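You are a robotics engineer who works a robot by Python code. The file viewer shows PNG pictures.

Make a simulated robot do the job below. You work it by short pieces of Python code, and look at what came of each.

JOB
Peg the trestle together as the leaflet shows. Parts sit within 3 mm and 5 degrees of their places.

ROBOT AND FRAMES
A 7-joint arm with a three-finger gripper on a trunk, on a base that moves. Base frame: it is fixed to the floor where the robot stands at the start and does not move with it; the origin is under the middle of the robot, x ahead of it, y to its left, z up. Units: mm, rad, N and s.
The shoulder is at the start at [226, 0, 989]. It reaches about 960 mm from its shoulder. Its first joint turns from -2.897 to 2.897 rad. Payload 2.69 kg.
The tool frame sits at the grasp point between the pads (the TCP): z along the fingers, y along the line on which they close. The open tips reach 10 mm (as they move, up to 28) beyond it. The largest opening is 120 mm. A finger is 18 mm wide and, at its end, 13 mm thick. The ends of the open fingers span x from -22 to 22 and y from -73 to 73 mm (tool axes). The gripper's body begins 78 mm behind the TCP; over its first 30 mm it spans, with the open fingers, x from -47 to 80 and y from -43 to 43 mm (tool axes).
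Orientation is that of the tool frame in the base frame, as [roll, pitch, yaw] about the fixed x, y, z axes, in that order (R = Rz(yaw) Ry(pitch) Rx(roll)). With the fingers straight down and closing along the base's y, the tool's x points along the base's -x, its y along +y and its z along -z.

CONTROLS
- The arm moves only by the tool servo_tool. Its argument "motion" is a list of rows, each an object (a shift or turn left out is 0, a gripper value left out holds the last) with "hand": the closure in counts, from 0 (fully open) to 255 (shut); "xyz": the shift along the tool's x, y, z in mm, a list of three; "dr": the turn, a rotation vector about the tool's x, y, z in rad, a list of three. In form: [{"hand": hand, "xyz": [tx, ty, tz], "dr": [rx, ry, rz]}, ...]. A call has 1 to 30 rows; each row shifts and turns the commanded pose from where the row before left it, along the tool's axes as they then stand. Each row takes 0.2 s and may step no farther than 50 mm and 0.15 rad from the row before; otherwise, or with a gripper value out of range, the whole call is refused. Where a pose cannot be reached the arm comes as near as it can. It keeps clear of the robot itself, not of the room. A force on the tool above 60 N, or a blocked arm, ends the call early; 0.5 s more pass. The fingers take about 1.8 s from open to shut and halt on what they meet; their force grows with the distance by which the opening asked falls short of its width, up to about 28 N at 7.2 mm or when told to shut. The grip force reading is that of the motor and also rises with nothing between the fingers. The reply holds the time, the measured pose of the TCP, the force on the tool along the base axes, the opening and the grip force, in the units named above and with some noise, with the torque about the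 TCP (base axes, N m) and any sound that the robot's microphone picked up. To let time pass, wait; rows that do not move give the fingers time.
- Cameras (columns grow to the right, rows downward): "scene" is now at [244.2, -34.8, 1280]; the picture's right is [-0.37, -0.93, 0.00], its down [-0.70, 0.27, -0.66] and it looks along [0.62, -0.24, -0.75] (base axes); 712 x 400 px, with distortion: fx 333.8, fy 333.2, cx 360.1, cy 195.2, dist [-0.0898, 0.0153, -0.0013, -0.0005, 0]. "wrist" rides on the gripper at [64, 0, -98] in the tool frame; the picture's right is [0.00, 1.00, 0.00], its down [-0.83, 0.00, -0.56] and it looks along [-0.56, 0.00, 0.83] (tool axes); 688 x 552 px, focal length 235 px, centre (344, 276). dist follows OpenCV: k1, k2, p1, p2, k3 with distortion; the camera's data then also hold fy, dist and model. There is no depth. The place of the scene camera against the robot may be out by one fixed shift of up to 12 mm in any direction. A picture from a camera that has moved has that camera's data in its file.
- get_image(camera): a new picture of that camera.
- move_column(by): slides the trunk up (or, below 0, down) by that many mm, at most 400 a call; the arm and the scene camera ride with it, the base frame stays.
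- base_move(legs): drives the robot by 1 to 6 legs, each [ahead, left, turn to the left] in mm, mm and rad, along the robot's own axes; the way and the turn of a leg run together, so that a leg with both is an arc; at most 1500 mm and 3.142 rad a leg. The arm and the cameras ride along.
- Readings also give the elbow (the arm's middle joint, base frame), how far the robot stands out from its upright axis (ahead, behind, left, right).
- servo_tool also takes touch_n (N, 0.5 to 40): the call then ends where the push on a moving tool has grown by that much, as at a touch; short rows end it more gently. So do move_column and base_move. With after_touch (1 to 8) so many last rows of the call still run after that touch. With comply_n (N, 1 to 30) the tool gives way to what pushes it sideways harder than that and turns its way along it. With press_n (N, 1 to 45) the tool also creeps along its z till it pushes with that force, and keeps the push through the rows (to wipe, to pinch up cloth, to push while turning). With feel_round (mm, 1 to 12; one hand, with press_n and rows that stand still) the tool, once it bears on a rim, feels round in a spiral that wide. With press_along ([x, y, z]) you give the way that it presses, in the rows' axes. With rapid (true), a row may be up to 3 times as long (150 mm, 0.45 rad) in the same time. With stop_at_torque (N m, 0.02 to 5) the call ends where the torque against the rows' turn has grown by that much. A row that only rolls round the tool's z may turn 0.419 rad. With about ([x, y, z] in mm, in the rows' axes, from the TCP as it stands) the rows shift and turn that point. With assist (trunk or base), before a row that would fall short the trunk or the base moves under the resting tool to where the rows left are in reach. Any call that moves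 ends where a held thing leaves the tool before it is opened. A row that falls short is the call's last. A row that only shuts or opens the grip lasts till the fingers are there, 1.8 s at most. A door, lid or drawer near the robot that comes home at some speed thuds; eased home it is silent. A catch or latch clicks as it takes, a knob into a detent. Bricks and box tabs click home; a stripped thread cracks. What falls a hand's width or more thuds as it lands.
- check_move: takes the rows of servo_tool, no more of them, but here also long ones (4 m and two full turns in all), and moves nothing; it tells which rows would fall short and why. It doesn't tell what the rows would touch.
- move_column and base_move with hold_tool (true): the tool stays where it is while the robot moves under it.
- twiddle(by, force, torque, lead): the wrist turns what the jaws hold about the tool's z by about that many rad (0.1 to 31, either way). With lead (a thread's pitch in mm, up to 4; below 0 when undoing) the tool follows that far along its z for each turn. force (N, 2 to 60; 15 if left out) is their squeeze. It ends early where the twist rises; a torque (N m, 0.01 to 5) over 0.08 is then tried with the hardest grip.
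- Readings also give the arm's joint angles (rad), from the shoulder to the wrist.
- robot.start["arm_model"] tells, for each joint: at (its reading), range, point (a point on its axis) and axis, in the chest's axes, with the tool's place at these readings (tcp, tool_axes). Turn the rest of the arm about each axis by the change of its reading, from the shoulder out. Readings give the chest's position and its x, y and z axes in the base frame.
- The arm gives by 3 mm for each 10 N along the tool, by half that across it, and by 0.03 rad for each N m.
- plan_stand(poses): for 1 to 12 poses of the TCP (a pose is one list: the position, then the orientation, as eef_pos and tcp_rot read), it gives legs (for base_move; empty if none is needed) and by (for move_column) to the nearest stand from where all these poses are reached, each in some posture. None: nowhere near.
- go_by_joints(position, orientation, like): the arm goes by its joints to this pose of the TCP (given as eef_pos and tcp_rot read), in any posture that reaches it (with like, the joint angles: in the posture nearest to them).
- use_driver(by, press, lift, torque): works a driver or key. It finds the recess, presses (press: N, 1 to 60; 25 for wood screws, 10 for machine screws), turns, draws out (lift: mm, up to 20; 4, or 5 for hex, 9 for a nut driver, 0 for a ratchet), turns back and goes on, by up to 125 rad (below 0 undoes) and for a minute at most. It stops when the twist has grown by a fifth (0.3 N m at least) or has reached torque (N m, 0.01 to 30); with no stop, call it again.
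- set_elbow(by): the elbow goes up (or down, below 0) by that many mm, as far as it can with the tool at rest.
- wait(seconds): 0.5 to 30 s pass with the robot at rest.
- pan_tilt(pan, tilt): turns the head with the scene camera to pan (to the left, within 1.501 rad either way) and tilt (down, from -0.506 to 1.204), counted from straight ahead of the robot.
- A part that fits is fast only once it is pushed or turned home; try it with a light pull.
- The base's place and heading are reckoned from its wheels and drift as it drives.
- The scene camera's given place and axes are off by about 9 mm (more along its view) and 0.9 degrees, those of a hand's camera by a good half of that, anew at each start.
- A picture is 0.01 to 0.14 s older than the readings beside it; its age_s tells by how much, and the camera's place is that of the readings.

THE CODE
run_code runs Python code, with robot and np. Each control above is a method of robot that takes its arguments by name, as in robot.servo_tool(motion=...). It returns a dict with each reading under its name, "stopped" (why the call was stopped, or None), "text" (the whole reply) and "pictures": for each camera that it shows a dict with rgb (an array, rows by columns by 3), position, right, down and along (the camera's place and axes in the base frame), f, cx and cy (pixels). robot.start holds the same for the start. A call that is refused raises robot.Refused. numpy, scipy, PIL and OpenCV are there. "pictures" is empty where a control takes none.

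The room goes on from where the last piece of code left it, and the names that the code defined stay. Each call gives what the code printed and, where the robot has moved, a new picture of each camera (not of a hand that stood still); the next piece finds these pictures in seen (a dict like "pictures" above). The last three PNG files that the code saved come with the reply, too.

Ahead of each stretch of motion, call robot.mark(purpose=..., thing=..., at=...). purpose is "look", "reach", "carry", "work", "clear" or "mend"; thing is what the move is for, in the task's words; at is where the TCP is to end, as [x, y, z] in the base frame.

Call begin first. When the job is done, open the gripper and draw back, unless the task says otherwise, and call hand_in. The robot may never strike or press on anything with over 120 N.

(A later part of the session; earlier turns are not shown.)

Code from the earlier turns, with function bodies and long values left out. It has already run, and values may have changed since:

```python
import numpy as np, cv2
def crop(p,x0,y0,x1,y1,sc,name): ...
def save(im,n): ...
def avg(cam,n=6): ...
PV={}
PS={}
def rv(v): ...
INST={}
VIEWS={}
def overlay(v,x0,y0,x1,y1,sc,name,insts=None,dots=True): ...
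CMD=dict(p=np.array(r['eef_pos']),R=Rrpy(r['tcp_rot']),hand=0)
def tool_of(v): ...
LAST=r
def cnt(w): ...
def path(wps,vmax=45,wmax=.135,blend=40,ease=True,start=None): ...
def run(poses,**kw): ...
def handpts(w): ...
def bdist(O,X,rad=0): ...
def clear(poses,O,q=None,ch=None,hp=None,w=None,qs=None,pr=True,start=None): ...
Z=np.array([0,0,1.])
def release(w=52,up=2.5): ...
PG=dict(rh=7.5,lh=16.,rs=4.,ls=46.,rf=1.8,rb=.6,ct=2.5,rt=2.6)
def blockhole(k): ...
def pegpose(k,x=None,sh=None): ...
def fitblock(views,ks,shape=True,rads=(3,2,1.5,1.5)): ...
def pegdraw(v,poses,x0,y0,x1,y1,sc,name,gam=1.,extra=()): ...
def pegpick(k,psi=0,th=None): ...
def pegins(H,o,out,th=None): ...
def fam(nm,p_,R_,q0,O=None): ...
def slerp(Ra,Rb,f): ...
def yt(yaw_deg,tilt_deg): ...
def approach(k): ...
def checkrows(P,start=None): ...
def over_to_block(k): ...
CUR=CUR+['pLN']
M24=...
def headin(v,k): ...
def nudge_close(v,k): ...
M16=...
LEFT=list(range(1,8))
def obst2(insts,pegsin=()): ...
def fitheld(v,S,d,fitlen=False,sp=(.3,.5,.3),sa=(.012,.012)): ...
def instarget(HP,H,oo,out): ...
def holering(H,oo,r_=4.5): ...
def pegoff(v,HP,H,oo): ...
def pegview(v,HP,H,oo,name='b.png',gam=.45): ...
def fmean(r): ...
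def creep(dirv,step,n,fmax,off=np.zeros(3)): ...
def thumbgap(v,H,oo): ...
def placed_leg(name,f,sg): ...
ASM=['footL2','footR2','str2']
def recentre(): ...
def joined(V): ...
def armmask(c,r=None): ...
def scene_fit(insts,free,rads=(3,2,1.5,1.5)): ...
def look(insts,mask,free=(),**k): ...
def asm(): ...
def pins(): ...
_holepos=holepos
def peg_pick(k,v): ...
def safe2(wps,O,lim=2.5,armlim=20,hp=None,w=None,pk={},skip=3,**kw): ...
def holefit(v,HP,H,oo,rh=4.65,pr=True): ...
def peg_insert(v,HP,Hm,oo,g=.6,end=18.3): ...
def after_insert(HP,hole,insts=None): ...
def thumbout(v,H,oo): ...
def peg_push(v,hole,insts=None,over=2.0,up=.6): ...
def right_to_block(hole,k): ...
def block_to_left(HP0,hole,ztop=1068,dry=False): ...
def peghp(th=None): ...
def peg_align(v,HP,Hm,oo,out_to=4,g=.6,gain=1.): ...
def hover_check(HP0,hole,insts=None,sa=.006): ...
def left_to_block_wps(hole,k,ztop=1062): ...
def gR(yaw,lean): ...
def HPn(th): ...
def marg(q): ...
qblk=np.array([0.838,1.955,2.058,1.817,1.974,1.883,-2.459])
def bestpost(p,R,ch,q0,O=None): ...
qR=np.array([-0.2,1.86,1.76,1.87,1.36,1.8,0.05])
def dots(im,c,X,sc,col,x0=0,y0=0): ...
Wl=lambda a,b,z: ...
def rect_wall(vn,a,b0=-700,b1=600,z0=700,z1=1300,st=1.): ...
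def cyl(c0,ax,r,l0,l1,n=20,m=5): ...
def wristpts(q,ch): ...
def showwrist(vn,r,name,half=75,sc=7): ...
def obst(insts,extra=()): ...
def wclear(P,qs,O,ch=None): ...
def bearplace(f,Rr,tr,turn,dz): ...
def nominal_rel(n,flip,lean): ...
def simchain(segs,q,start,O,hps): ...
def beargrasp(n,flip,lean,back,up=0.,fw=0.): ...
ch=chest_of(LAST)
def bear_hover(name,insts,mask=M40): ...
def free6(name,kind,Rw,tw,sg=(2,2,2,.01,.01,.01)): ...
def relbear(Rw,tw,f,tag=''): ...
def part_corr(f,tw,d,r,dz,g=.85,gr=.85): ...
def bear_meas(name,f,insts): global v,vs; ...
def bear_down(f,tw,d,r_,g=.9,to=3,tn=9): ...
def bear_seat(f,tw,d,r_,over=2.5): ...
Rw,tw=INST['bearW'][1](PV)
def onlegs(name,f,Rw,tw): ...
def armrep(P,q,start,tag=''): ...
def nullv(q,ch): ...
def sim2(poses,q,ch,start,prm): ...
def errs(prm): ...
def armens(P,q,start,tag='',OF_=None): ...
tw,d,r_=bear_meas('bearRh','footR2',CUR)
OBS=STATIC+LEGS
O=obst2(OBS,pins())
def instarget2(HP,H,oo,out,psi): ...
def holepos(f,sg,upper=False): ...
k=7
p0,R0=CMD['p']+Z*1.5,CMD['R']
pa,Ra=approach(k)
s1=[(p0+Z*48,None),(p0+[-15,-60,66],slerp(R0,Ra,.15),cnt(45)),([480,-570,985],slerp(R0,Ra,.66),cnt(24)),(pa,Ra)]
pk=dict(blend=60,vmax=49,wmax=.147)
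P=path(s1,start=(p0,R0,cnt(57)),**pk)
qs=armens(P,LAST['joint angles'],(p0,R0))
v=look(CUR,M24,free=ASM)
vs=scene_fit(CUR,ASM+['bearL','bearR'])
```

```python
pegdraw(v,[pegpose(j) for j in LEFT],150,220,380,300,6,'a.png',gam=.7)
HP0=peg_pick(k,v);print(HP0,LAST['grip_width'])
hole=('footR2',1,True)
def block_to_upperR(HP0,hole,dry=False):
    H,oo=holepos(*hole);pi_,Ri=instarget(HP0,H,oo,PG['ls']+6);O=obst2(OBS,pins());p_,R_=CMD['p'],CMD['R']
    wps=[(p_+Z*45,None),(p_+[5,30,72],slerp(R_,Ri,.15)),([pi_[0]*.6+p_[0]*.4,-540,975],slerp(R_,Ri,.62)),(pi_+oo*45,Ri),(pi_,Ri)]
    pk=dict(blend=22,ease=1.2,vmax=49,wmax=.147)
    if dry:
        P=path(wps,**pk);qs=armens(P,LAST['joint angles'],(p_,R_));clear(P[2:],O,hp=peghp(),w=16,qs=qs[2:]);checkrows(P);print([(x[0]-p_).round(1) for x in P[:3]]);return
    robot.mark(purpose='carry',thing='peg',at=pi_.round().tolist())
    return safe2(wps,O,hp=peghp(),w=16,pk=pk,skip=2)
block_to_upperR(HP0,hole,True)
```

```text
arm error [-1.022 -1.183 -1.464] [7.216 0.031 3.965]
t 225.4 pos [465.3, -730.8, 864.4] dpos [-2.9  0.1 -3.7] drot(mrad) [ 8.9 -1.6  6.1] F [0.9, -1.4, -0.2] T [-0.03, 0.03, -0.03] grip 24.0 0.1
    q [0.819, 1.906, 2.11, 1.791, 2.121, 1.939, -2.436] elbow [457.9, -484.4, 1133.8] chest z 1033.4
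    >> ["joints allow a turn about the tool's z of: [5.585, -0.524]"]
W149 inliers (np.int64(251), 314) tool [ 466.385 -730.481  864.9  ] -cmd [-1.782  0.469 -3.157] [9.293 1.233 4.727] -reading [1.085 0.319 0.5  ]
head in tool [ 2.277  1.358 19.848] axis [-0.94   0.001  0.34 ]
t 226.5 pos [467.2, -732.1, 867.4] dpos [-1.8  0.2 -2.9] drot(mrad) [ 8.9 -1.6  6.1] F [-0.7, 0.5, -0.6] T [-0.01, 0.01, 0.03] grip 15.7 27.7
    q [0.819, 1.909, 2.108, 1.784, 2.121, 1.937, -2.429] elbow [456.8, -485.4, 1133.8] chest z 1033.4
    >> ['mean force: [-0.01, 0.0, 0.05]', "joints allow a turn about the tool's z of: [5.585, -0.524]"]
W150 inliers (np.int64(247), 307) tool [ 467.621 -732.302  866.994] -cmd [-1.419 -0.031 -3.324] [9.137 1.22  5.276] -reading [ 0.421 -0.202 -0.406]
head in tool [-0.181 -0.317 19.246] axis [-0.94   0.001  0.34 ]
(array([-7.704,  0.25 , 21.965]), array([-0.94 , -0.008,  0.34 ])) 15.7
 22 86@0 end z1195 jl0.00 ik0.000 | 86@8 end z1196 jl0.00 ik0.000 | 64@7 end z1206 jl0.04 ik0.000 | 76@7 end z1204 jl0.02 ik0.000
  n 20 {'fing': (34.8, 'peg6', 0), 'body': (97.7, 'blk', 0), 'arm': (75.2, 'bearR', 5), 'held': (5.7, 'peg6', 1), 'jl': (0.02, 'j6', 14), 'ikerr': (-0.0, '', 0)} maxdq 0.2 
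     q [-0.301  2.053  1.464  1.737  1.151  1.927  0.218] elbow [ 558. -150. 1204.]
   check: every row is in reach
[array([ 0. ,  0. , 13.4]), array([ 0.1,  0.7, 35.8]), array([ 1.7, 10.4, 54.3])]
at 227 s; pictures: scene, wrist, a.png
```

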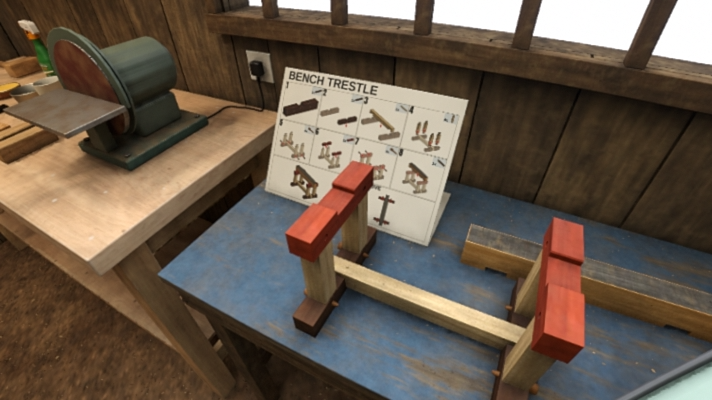

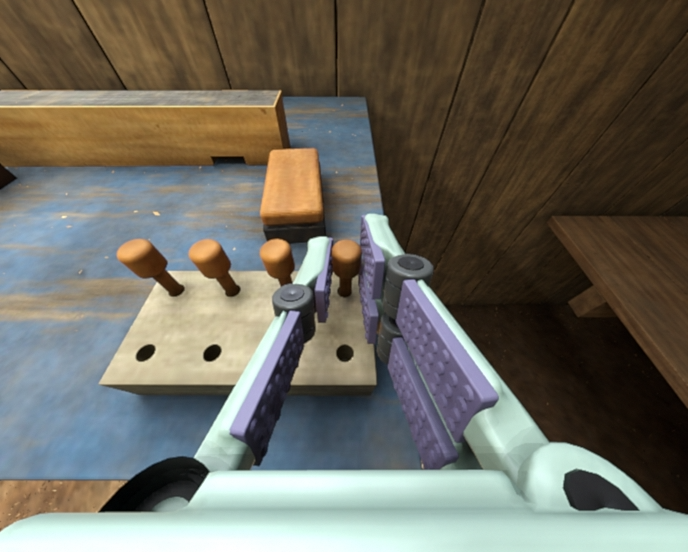

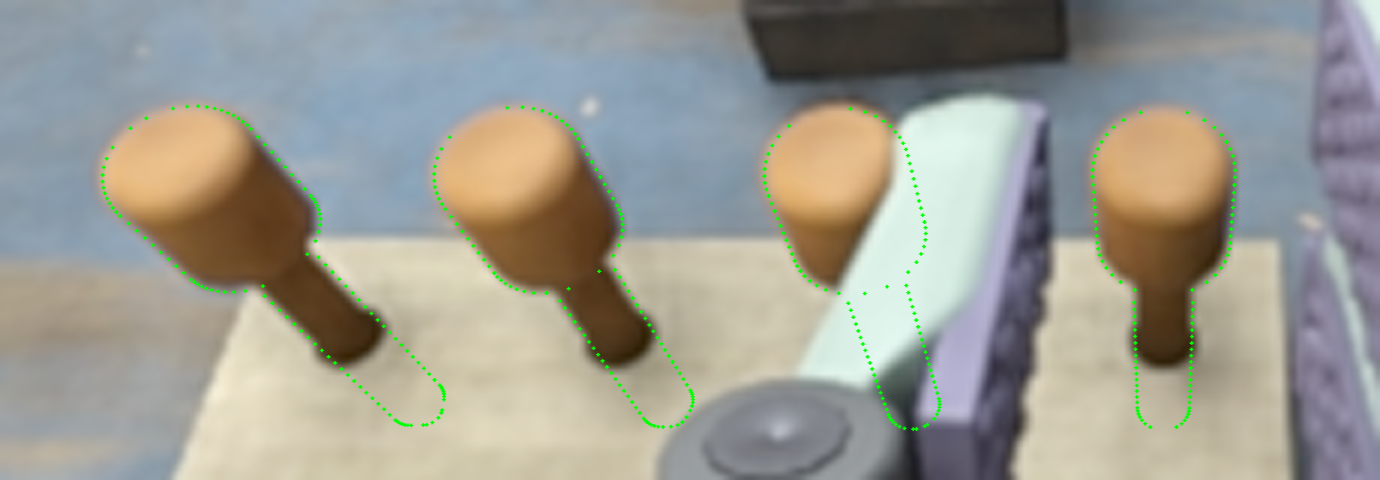

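```python
def block_to_upperR(HP0,hole,dry=False):
    H,oo=holepos(*hole);pi_,Ri=instarget(HP0,H,oo,PG['ls']+6);O=obst2(OBS,pins());p_,R_=CMD['p'],CMD['R']
    wps=[(p_+Z*62,None),(p_+[8,35,92],slerp(R_,Ri,.15)),([pi_[0]*.6+p_[0]*.4,-545,985],slerp(R_,Ri,.64)),(pi_+oo*45,Ri),(pi_,Ri)]
    pk=dict(blend=25,ease=1.2,vmax=49,wmax=.147)
    robot.mark(purpose='carry',thing='peg',at=pi_.round().tolist())
    return safe2(wps,O,hp=peghp(),w=16,pk=pk,skip=2,lim=5.5)
def recb():
    for b in('bearL','bearR'): PS[b][0][:]=PV[b];PS[b][1][:]=[.7,1.,.25,.006,.002,.006]
def lookb(mask,n=12):
    recb();return look(CUR,mask,free=ASM+['bearL','bearR'],n=n)
def hover_up(HP0,hole,sa=.006):
    v=lookb(M16);HP=fitheld(v,*HP0,sa=(sa,.012));H,oo=holepos(*hole);Hm=holefit(v,HP,H,oo);e_=pegoff(v,HP,Hm,oo);pegview(v,HP,Hm,oo,gam=.6);print(PV['bearL'],PV['bearR']);return v,HP,Hm,e_
block_to_upperR(HP0,hole)
v,HP,Hm,e_=hover_up(HP0,hole);asm();overlay(v,0,0,688,552,2,'a.png')
```

```text
n 20 {'fing': (35.9, 'bearR', 19), 'body': (98.5, 'bearR', 19), 'arm': (97.9, 'bearR', 0), 'held': (6.4, 'bearR', 19), 'jl': (0.0, 'j2', 2), 'ikerr': (-0.0, '', 0)} maxdq 0.21 
     q [-0.292  1.997  1.418  1.736  1.189  1.98   0.193] elbow [ 566. -150. 1187.]
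t 231.2 pos [632.0, -425.7, 1004.7] dpos [-1.8 -0.5 -0.9] drot(mrad) [5.5 1.9 2.8] F [-0.2, -0.4, -0.6] T [0.02, 0.02, 0.01] grip 15.7 28.3
    q [-0.286, 1.96, 1.395, 1.745, 1.213, 2.014, 0.168] elbow [572.0, -152.0, 1175.7] chest z 1035.4
    >> ["joints allow a turn about the tool's z of: [2.793, -3.142]"]
W151 inliers (np.int64(581), 756) tool [ 631.798 -425.855 1004.29 ] -cmd [-2.018 -0.637 -1.342] [5.116 0.588 3.015] -reading [-0.202 -0.155 -0.41 ]
held peg: shoulder [-8.083  0.157 21.713] axis [-0.95  -0.008  0.313] tip [-51.111  -0.206  35.876] change [-0.379 -0.093 -0.252 -0.029  0.     0.   ]
hole rim vs model: side -0.01 up -0.64 (26 pts, contrast 21.8)
tip - hole: side 1.73 up 1.43 out 6.94 | lean side 6 up 34 mrad | shoulder out 52.21
[-0.186 -0.54   1.517  0.005  0.    -0.001] [ 0.024  0.307  1.506  0.005  0.    -0.003]
frame: ('footL2', [616.511, -14.749, -0.107]) ('footR2', [582.864, -332.766, -0.109]) ('str2', [599.661, -173.807, 1.465])
at 231 s; pictures: scene, wrist, b.png, a.png
```

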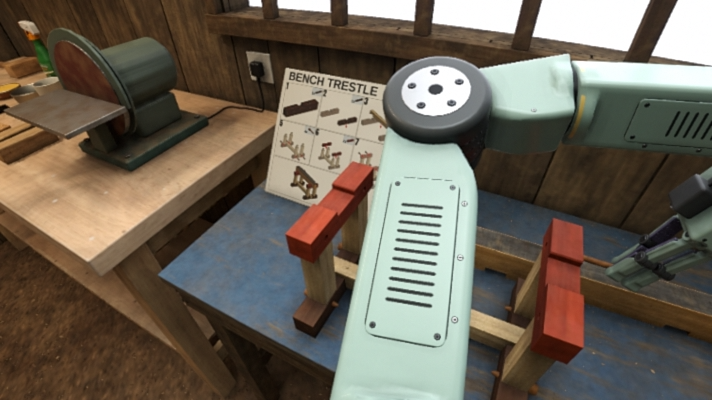

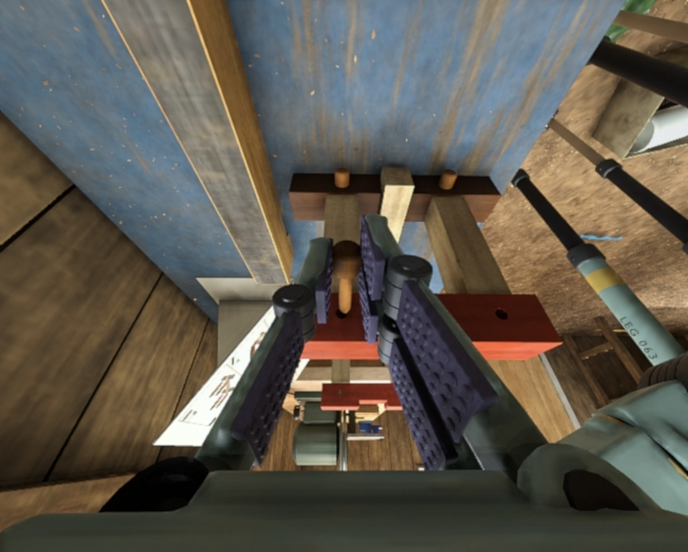

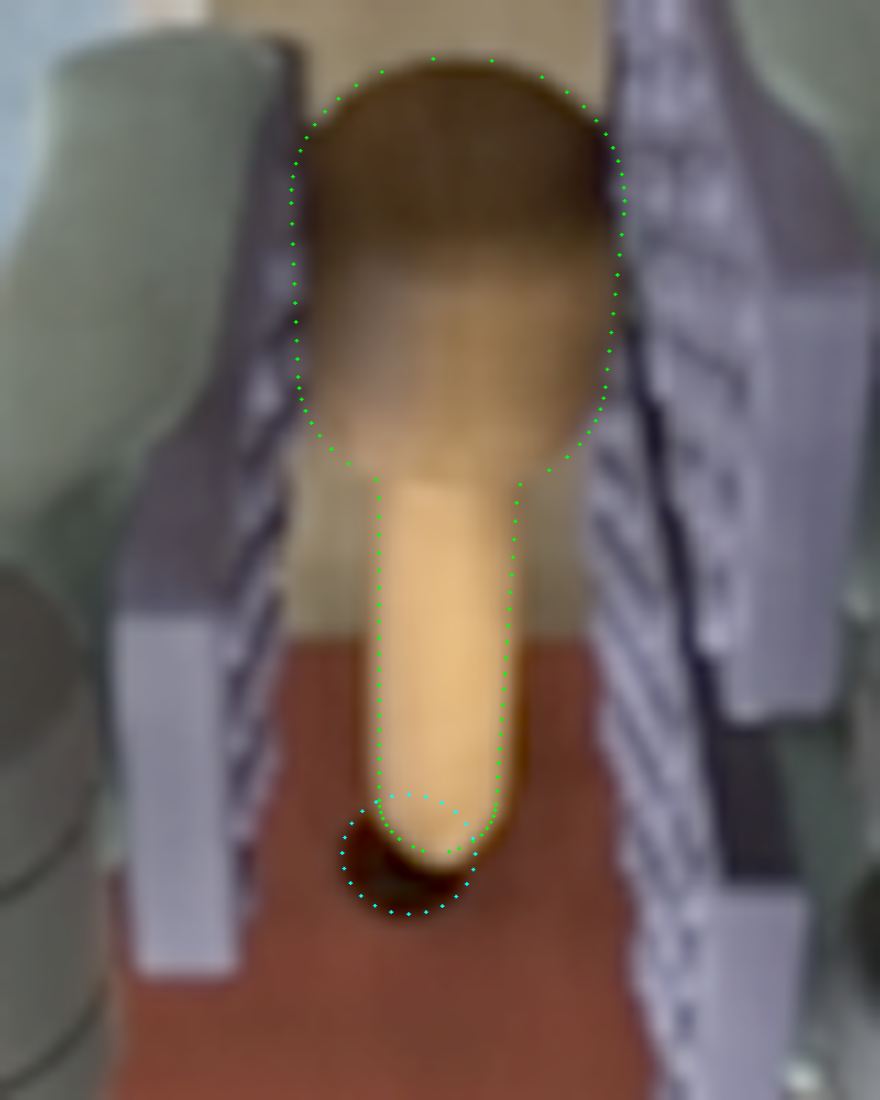

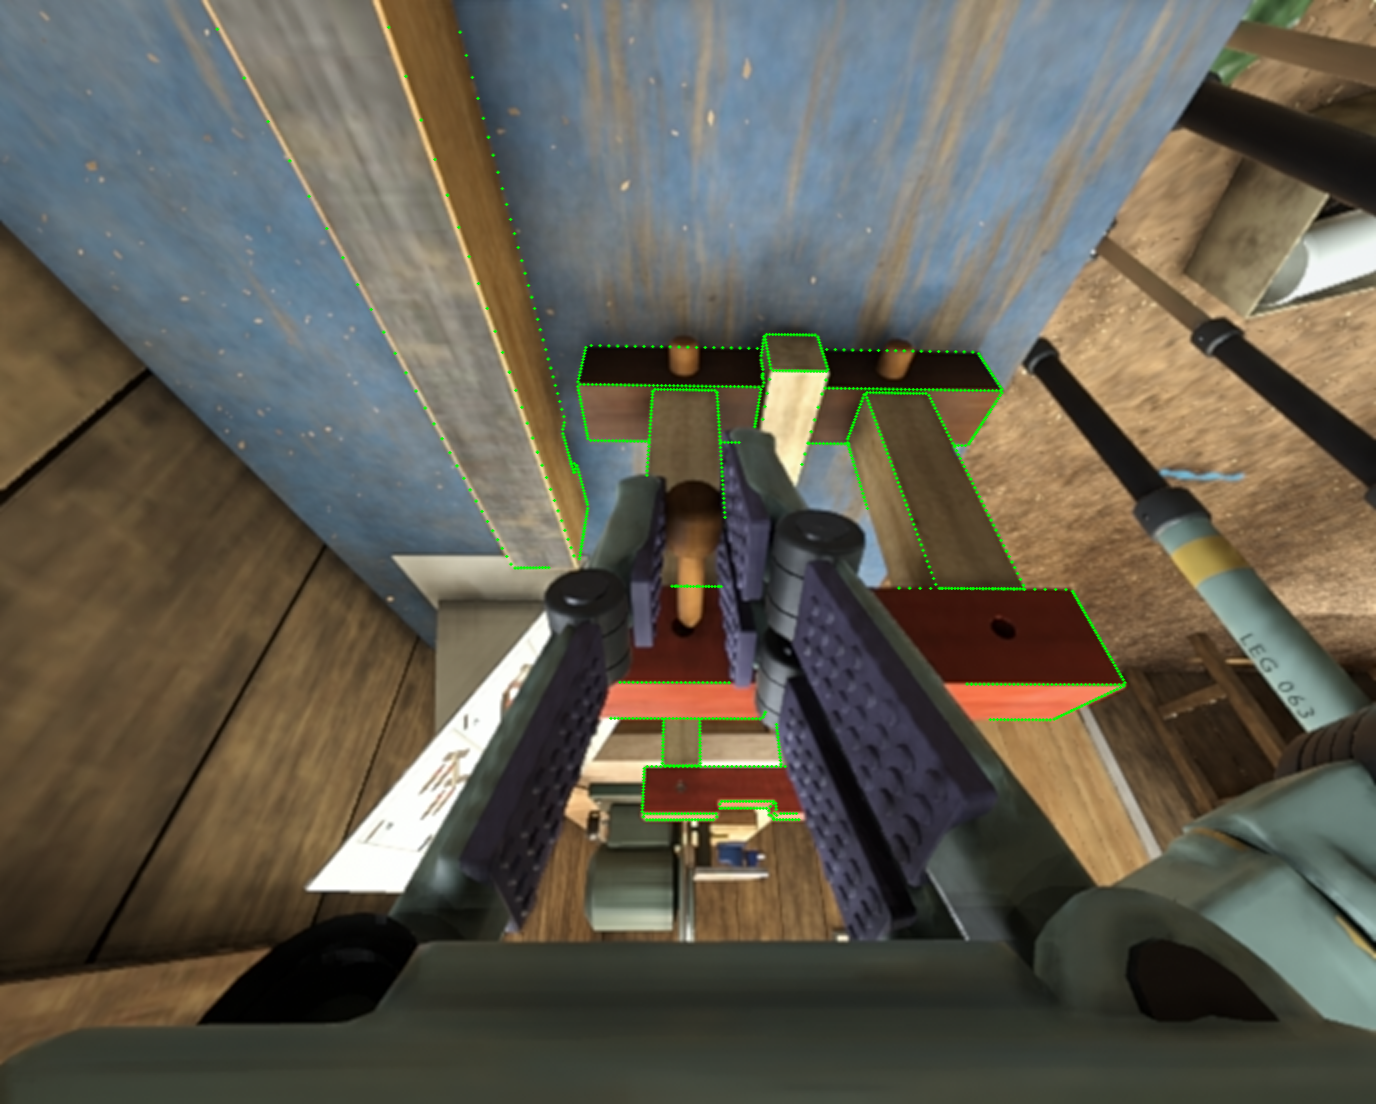

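```python
recb();vs=scene_fit(CUR,ASM+['bearL','bearR']);asm();print(PV['bearR'])
t,R=tool_of(v);VIEWS[vs]['p']=dict(VIEWS[vs]['p'],rgb=avg('scene',16)['rgb'])
pegdraw(vs,[(t+R@HP[0],R@HP[1])],570,240,650,295,14,'a.png',gam=.6)
pegdraw(vs,[(t+R@HP0[0],R@HP0[1])],570,240,650,295,14,'c.png',gam=.6)
```

```text
frame: ('footL2', [617.023, -15.108, -0.11]) ('footR2', [583.215, -333.032, -0.108]) ('str2', [600.1, -174.061, 1.465])
[ 0.028  0.201  1.493  0.004  0.    -0.001]
at 231 s; pictures: a.png, c.png
```

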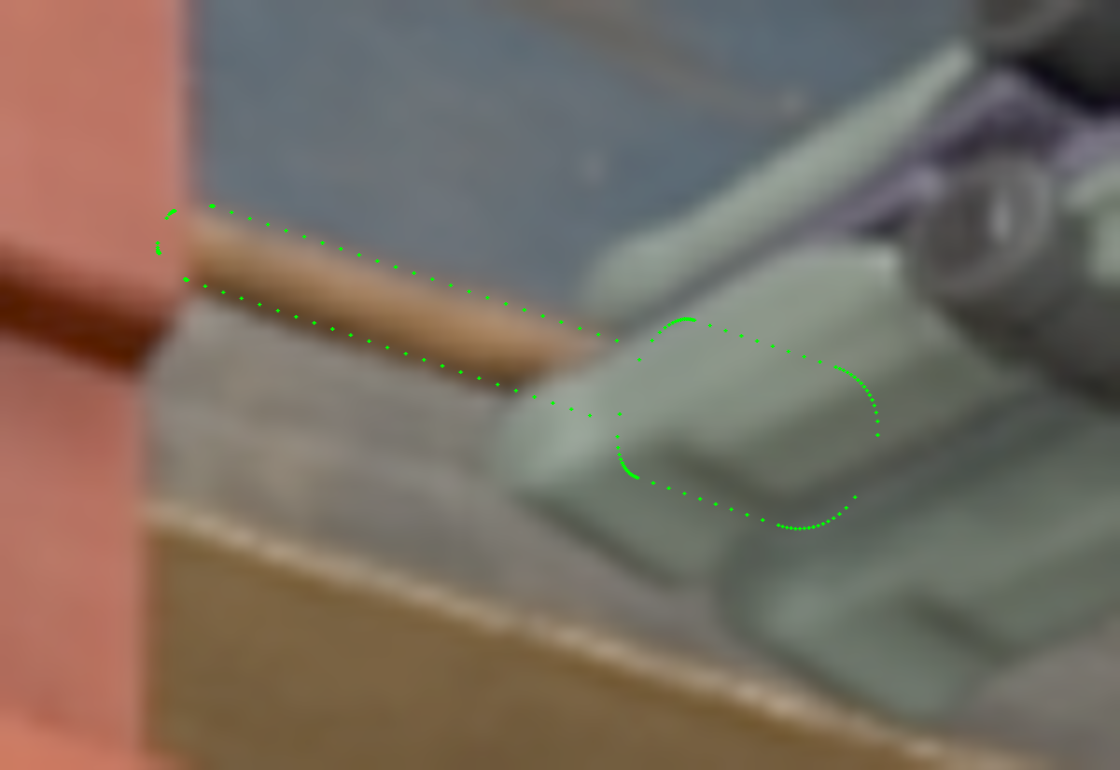

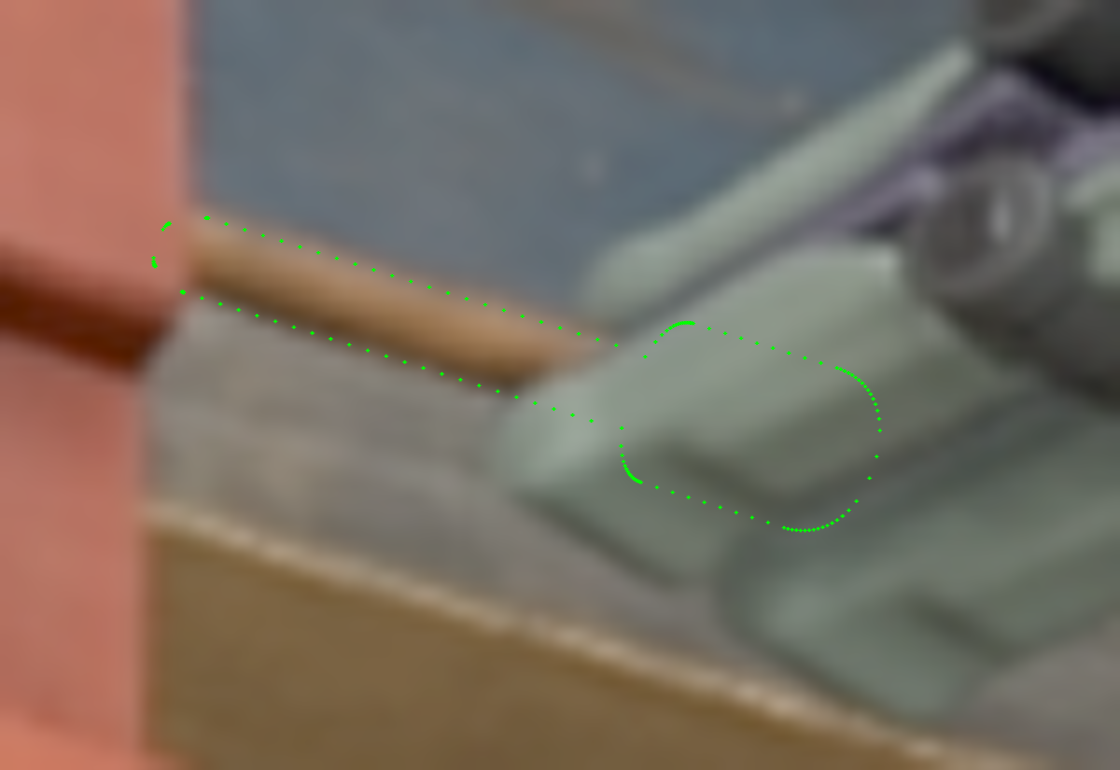

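```python
def mixHP(a,b,w): d=a[1]*w+b[1]*(1-w);return a[0]*w+b[0]*(1-w),d/np.linalg.norm(d)
HPm=mixHP(HP,HP0,.65);H,oo=holepos(*hole);Hm=Hm+Z*.2
peg_align(v,HPm,Hm,oo,3.5,gain=1.)
v=lookb(M16);H,oo=holepos(*hole);Hm=H-Z*.4;pegoff(v,HPm,Hm,oo);pegview(v,HPm,Hm,oo,gam=.6)
```

```text
t 232.0 pos [631.8, -423.2, 1004.6] dpos [-4.1 -1.5 -1.2] drot(mrad) [8.9 3.3 3.6] F [0.6, 0.4, 0.0] T [0.03, 0.04, -0.01] grip 15.7 28.0
    q [-0.3, 1.957, 1.386, 1.749, 1.211, 2.009, 0.176] elbow [571.9, -148.8, 1176.6] chest z 1035.4
    >> ["joints allow a turn about the tool's z of: [2.793, -3.142]"]
W153 inliers (np.int64(606), 751) tool [ 633.321 -422.655 1004.758] -cmd [-2.544 -0.996 -1.086] [7.544 3.939 5.454] -reading [1.521 0.545 0.158]
tip - hole: side 1.03 up 0.33 out 3.77 | lean side 5 up 12 mrad | shoulder out 49.06
at 232 s; pictures: scene, wrist, b.png
```

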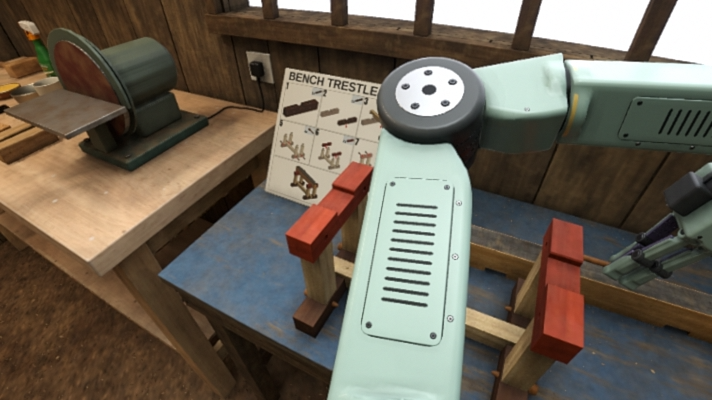

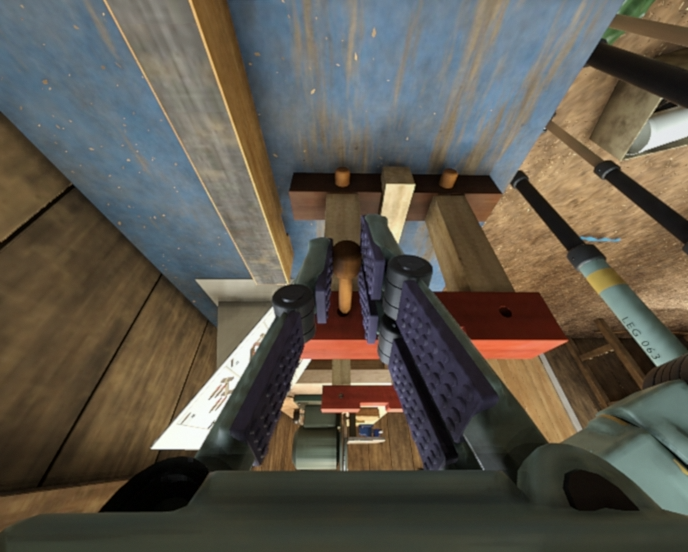

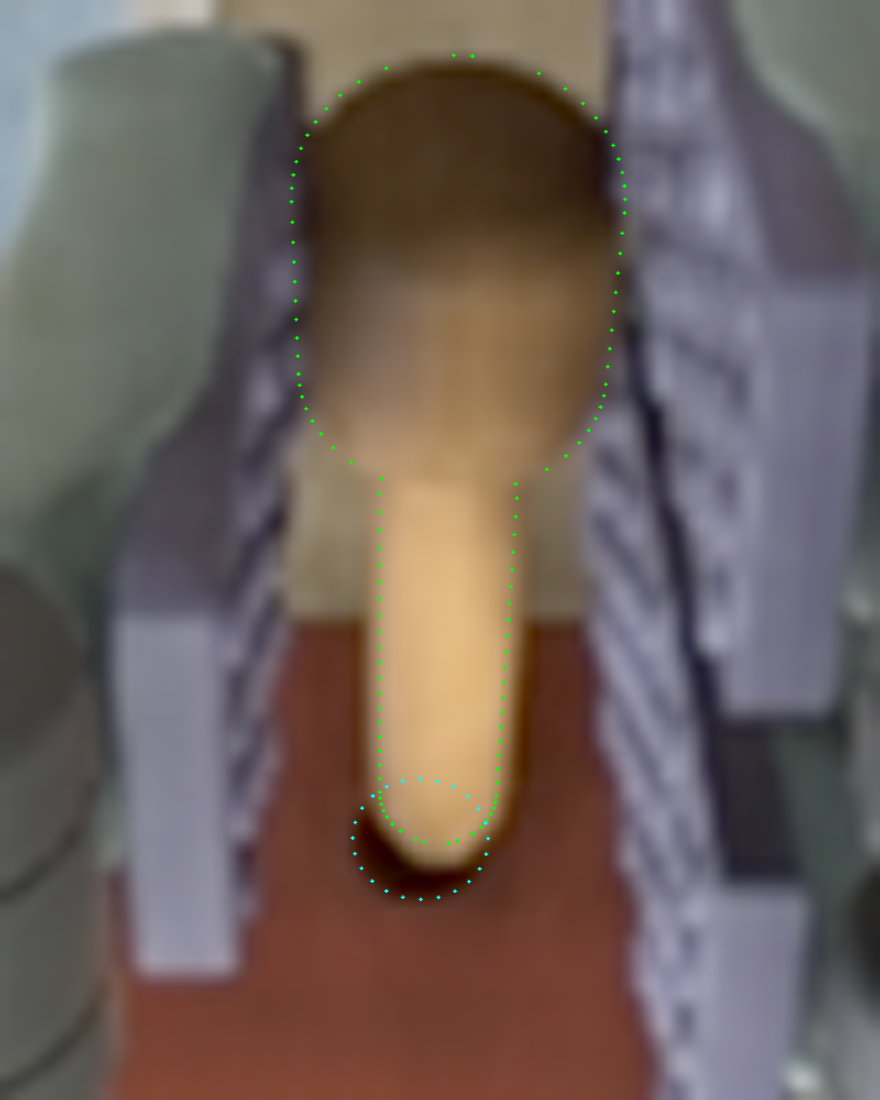

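```python
def peg_start(v,HP,Hm,oo,g=.6,depth=15,gl=1.):
    t,R=tool_of(v);tipt=HP[0]+HP[1]*PG['ls'];tip=t+R@tipt;d=R@HP[1];out=(tip-Hm)@oo;lat=(tip-Hm)-out*oo
    dR=rv(g*np.cross(d,-oo));Rn=dR@CMD['R'];p0=CMD['p']+(R@tipt-dR@R@tipt)-lat*gl;a=max(out-2.5,1)
    ss=[a*.55,a,a+2,a+4.5,a+7.5];ss+=list(np.linspace(a+7.5,out+depth,int(np.ceil((out+depth-a-7.5)/4))+1)[1:])
    return run([(p0-oo*s_,Rn) for s_ in ss],touch_n=4.5)
def peg_state(HP,hole,mask=M16):
    v=lookb(mask);H,oo=holepos(*hole);e_=pegoff(v,HP,H-Z*.4,oo);print('  bearers',PV['bearL'][:4],PV['bearR'][:4]);asm();return v,e_
robot.mark(purpose='work',thing='peg',at=(CMD['p']-oo*31).round().tolist())
r=peg_start(v,HPm,Hm,oo);print(r['stopped'])
v,e_=peg_state(HPm,hole)
```

```text
t 233.9 pos [636.3, -403.7, 1006.8] dpos [-2.5 -0.7  0.9] drot(mrad) [ 7.2 -2.4 -1.6] F [-0.6, -1.8, 1.5] T [0.07, -0.02, -0.01] grip 15.7 27.9
    q [-0.356, 1.953, 1.365, 1.782, 1.218, 2.007, 0.206] elbow [566.0, -127.7, 1175.1] chest z 1035.4
    >> ["joints allow a turn about the tool's z of: [2.793, -3.316]"]
None
W154 inliers (np.int64(440), 664) tool [ 637.535 -405.023 1004.356] -cmd [-1.251 -2.043 -1.571] [14.654 -2.184  2.451] -reading [ 1.235 -1.323 -2.444]
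tip - hole: side -0.39 up -0.49 out -9.16 | lean side -7 up 12 mrad | shoulder out 36.13
  bearers [-0.18  -0.549  1.371  0.01 ] [0.518 2.878 2.039 0.01 ]
frame: ('footL2', [616.774, -13.027, -0.104]) ('footR2', [584.135, -330.913, -0.104]) ('str2', [600.32, -172.077, 1.468])
at 234 s; pictures: scene, wrist
```

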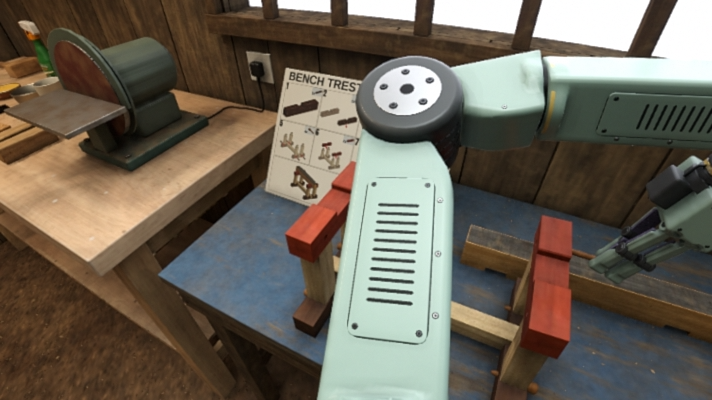

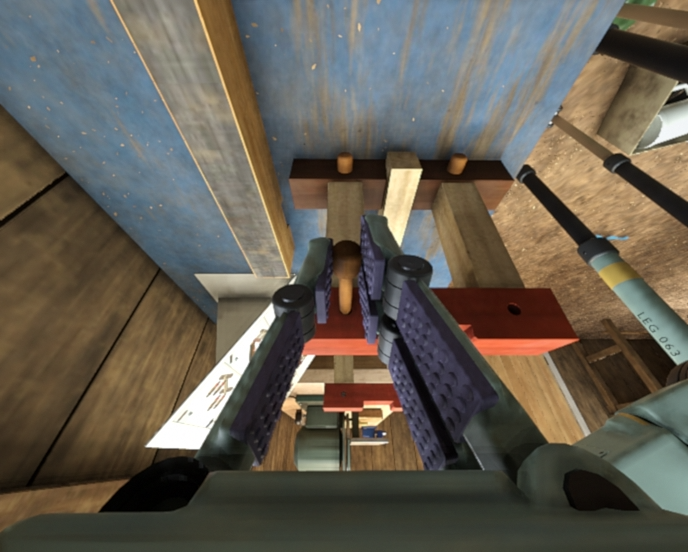

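```python
pegview(v,HPm,holepos(*hole)[0],oo,gam=.6)
a=avg('scene',12);old=VIEWS[vs]['p']['rgb']
f=lambda im:(255*(cv2.resize(np.ascontiguousarray(im[200:400,470:640]),None,fx=4.5,fy=4.5,interpolation=cv2.INTER_CUBIC)/255.)**.7).astype(np.uint8)
save(np.hstack([f(old),f(a['rgb'])]),'a.png')
crop(VIEWS[v]['p'],260,130,600,380,4,'c.png')
```

```text
at 234 s; pictures: b.png, a.png, c.png
```

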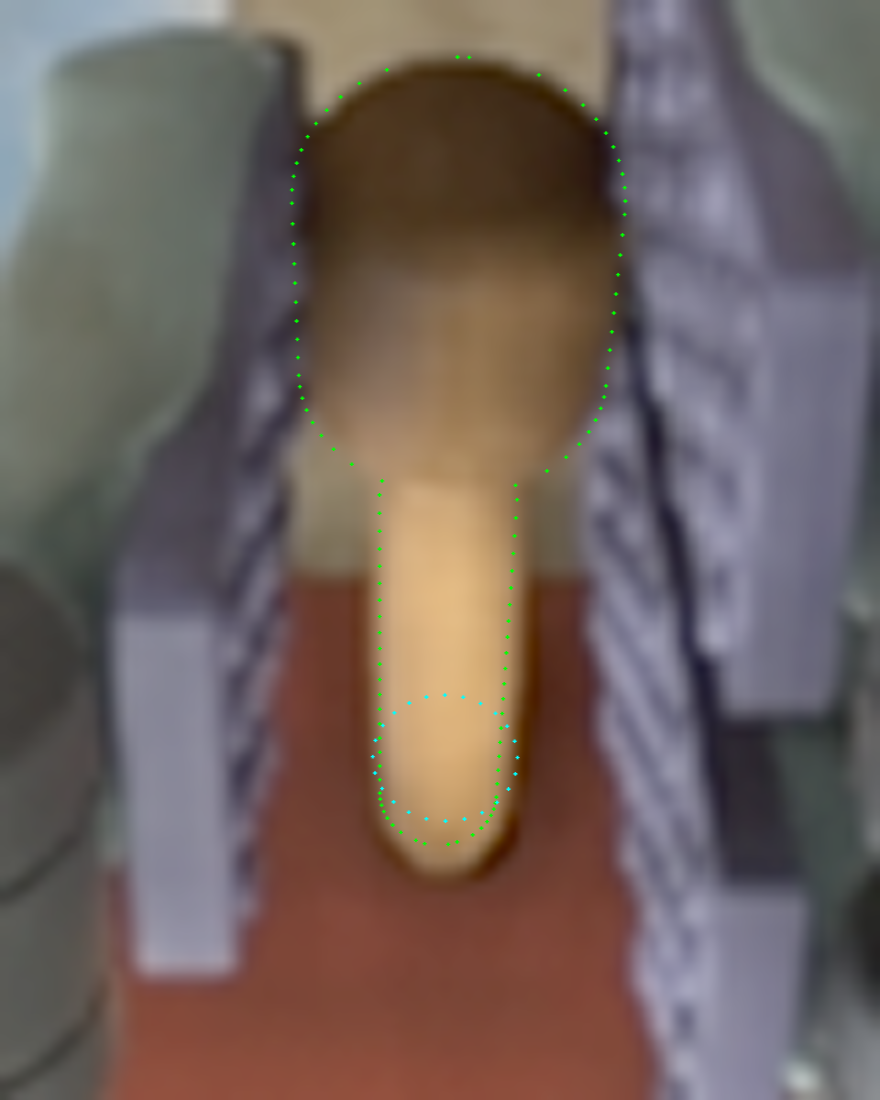

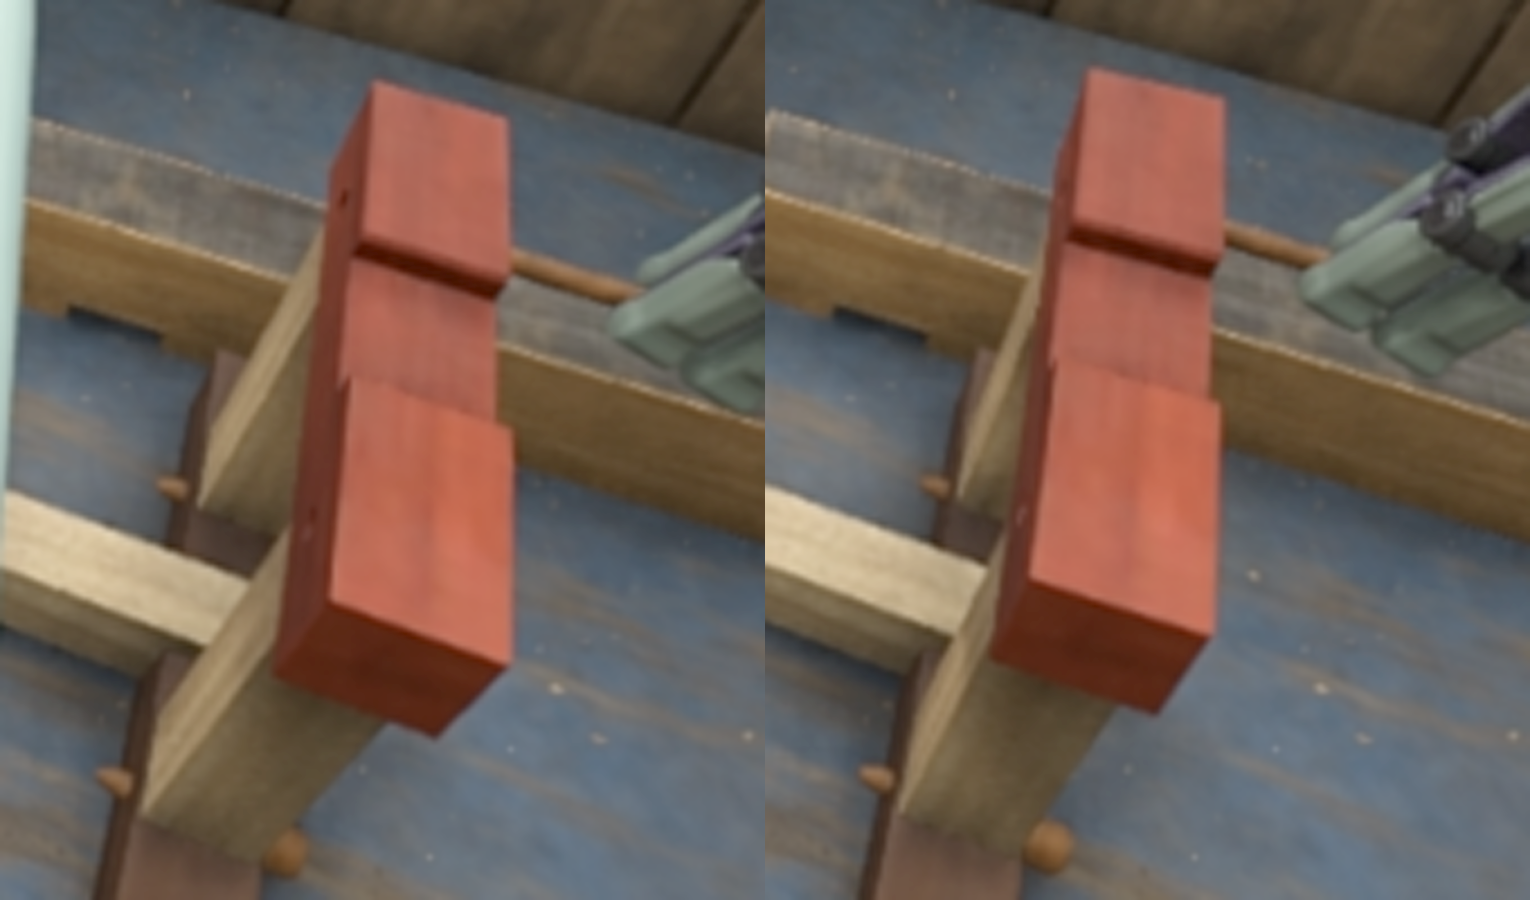

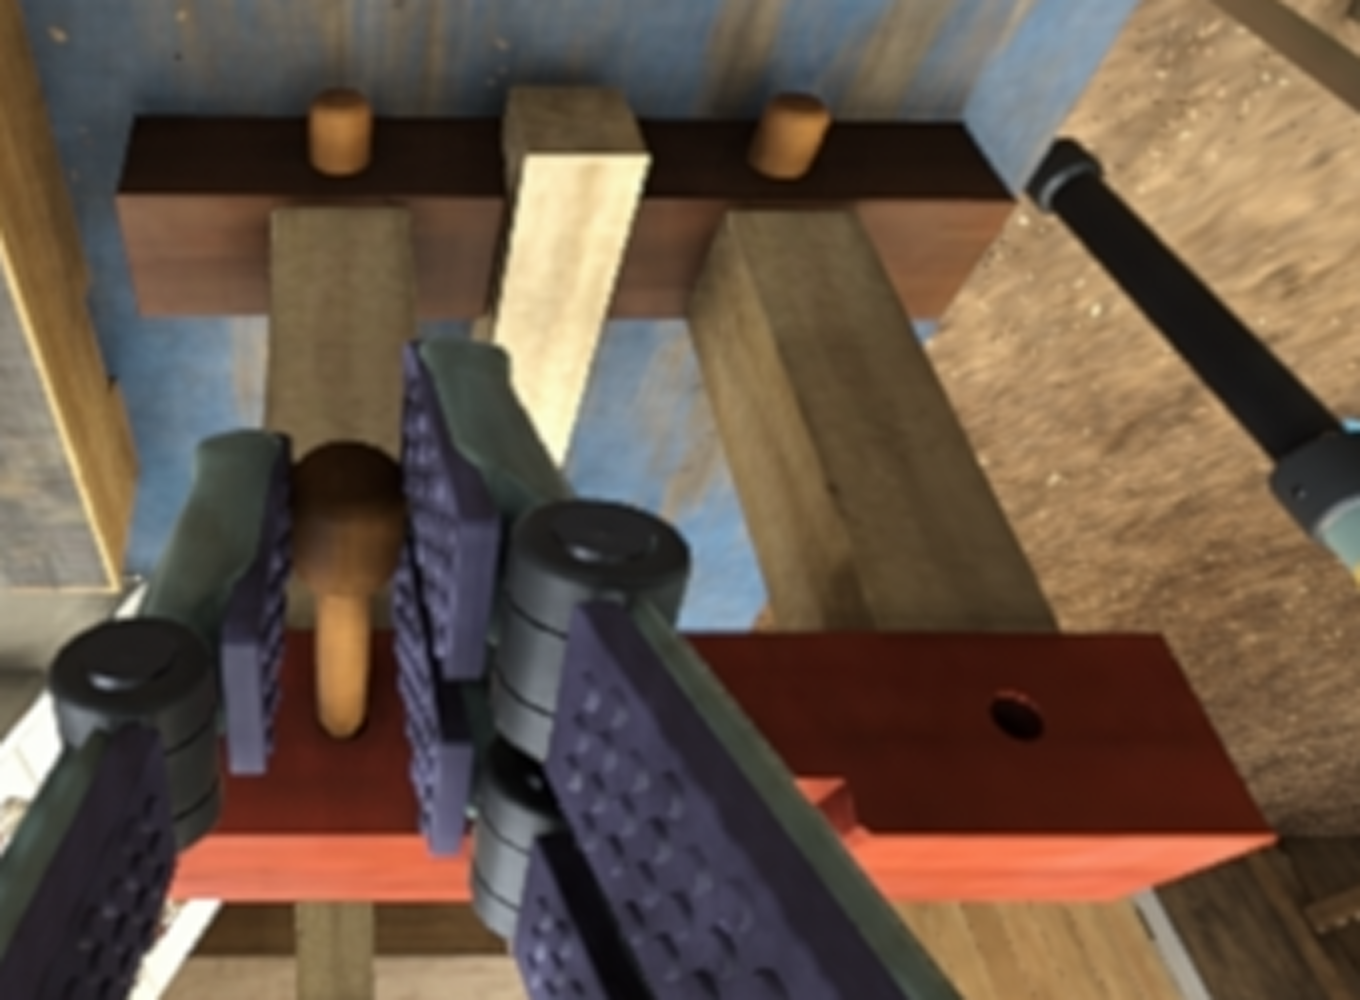

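```python
PV['footL2'][:]=[617.0,-15.1,-0.11];PV['footR2'][:]=[583.2,-333.0,-0.108];PV['str2'][:]=[600.1,-174.06,1.465]
PV['bearL'][:]=[-.2,-.5,1.55,0,0,-.001];PV['bearR'][:]=[0,.3,1.5,0,0,-.002]
NOLEG=[x for x in CUR if x not in('pRF','pRN','bearR')]
Rb,tb=INST['bearR'][1](PV);piv=np.r_[PV['footR2'][:2],839]+Rb[:,1]*17.5
dR=rv(-Rb[:,0]*.08);free6('bearW','bear',dR@Rb,piv+dR@(tb-piv),(2,4,1.5,.03,.006,.015))
v=look(NOLEG+['bearW'],M16,free=['bearW'],n=12);Rw,tw=INST['bearW'][1](PV);relbear(Rw,tw,'footR2','wrist')
Hh=tw+Rw@[60,-20,17.85];pegoff(v,HPm,Hh,-Rw[:,1]);HP2=fitheld(v,*HP0,sa=(.006,.012));pegoff(v,HP2,Hh,-Rw[:,1]);pegview(v,HP2,Hh,oo,gam=.6)
overlay(v,260,130,600,380,4,'c.png')
vs=scene_fit(NOLEG+['bearW'],['bearW']);relbear(*INST['bearW'][1](PV),'footR2','scene')
```

```text
Traceback (most recent call last):
  File "code138", line 1, in <module>
    PV['footL2'][:]=[617.0,-15.1,-0.11];PV['footR2'][:]=[583.2,-333.0,-0.108];PV['str2'][:]=[600.1,-174.06,1.465]
                                                                              ~~~~~~~~~~^^^
ValueError: could not broadcast input array from shape (3,) into shape (5,)
at 234 s; pictures: none, as the robot has not moved
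```

```python
print(PV['str2'],PS['str2'])
PV['str2'][:3]=[600.1,-174.06,1.465]
PV['bearL'][:]=[-.2,-.5,1.55,0,0,-.001];PV['bearR'][:]=[0,.3,1.5,0,0,-.002]
NOLEG=[x for x in CUR if x not in('pRF','pRN','bearR')]
Rb,tb=INST['bearR'][1](PV);piv=np.r_[PV['footR2'][:2],839]+Rb[:,1]*17.5
dR=rv(-Rb[:,0]*.08);free6('bearW','bear',dR@Rb,piv+dR@(tb-piv),(2,4,1.5,.03,.006,.015))
v=look(NOLEG+['bearW'],M16,free=['bearW'],n=12);Rw,tw=INST['bearW'][1](PV);relbear(Rw,tw,'footR2','wrist')
Hh=tw+Rw@[60,-20,17.85];pegoff(v,HPm,Hh,-Rw[:,1]);HP2=fitheld(v,*HP0,sa=(.006,.012));pegoff(v,HP2,Hh,-Rw[:,1]);pegview(v,HP2,Hh,oo,gam=.6)
overlay(v,260,130,600,380,4,'c.png')
vs=scene_fit(NOLEG+['bearW'],['bearW']);relbear(*INST['bearW'][1](PV),'footR2','scene')
```

```text
[ 600.32  -172.077    1.468  812.552   -0.011] (array([ 599.639, -173.833,    1.465,  811.564,   -0.005]), array([2.   , 2.   , 0.012, 3.   , 0.02 ]))
W155 inliers (np.int64(437), 621) tool [ 637.049 -406.969 1005.389] -cmd [-1.737 -3.989 -0.539] [12.512 -1.189  0.913] -reading [ 0.749 -3.269 -1.411]
wrist along, across, up [0.92 9.19 1.74] roll,pitch,yaw mrad [-62.    1.2   4.6]
tip - hole: side -0.43 up -0.99 out -1.74 | lean side -9 up 10 mrad | shoulder out 43.44
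held peg: shoulder [-7.853  0.252 21.799] axis [-0.942 -0.004  0.337] tip [-50.503   0.064  37.062] change [-0.148  0.002 -0.166 -0.003  0.004  0.   ]
tip - hole: side -0.19 up -1.73 out -1.70 | lean side -5 up -6 mrad | shoulder out 43.53
scene along, across, up [ 0.08 11.66  2.15] roll,pitch,yaw mrad [-72.9  -0.7   3.2]
at 234 s; pictures: b.png, c.png
```

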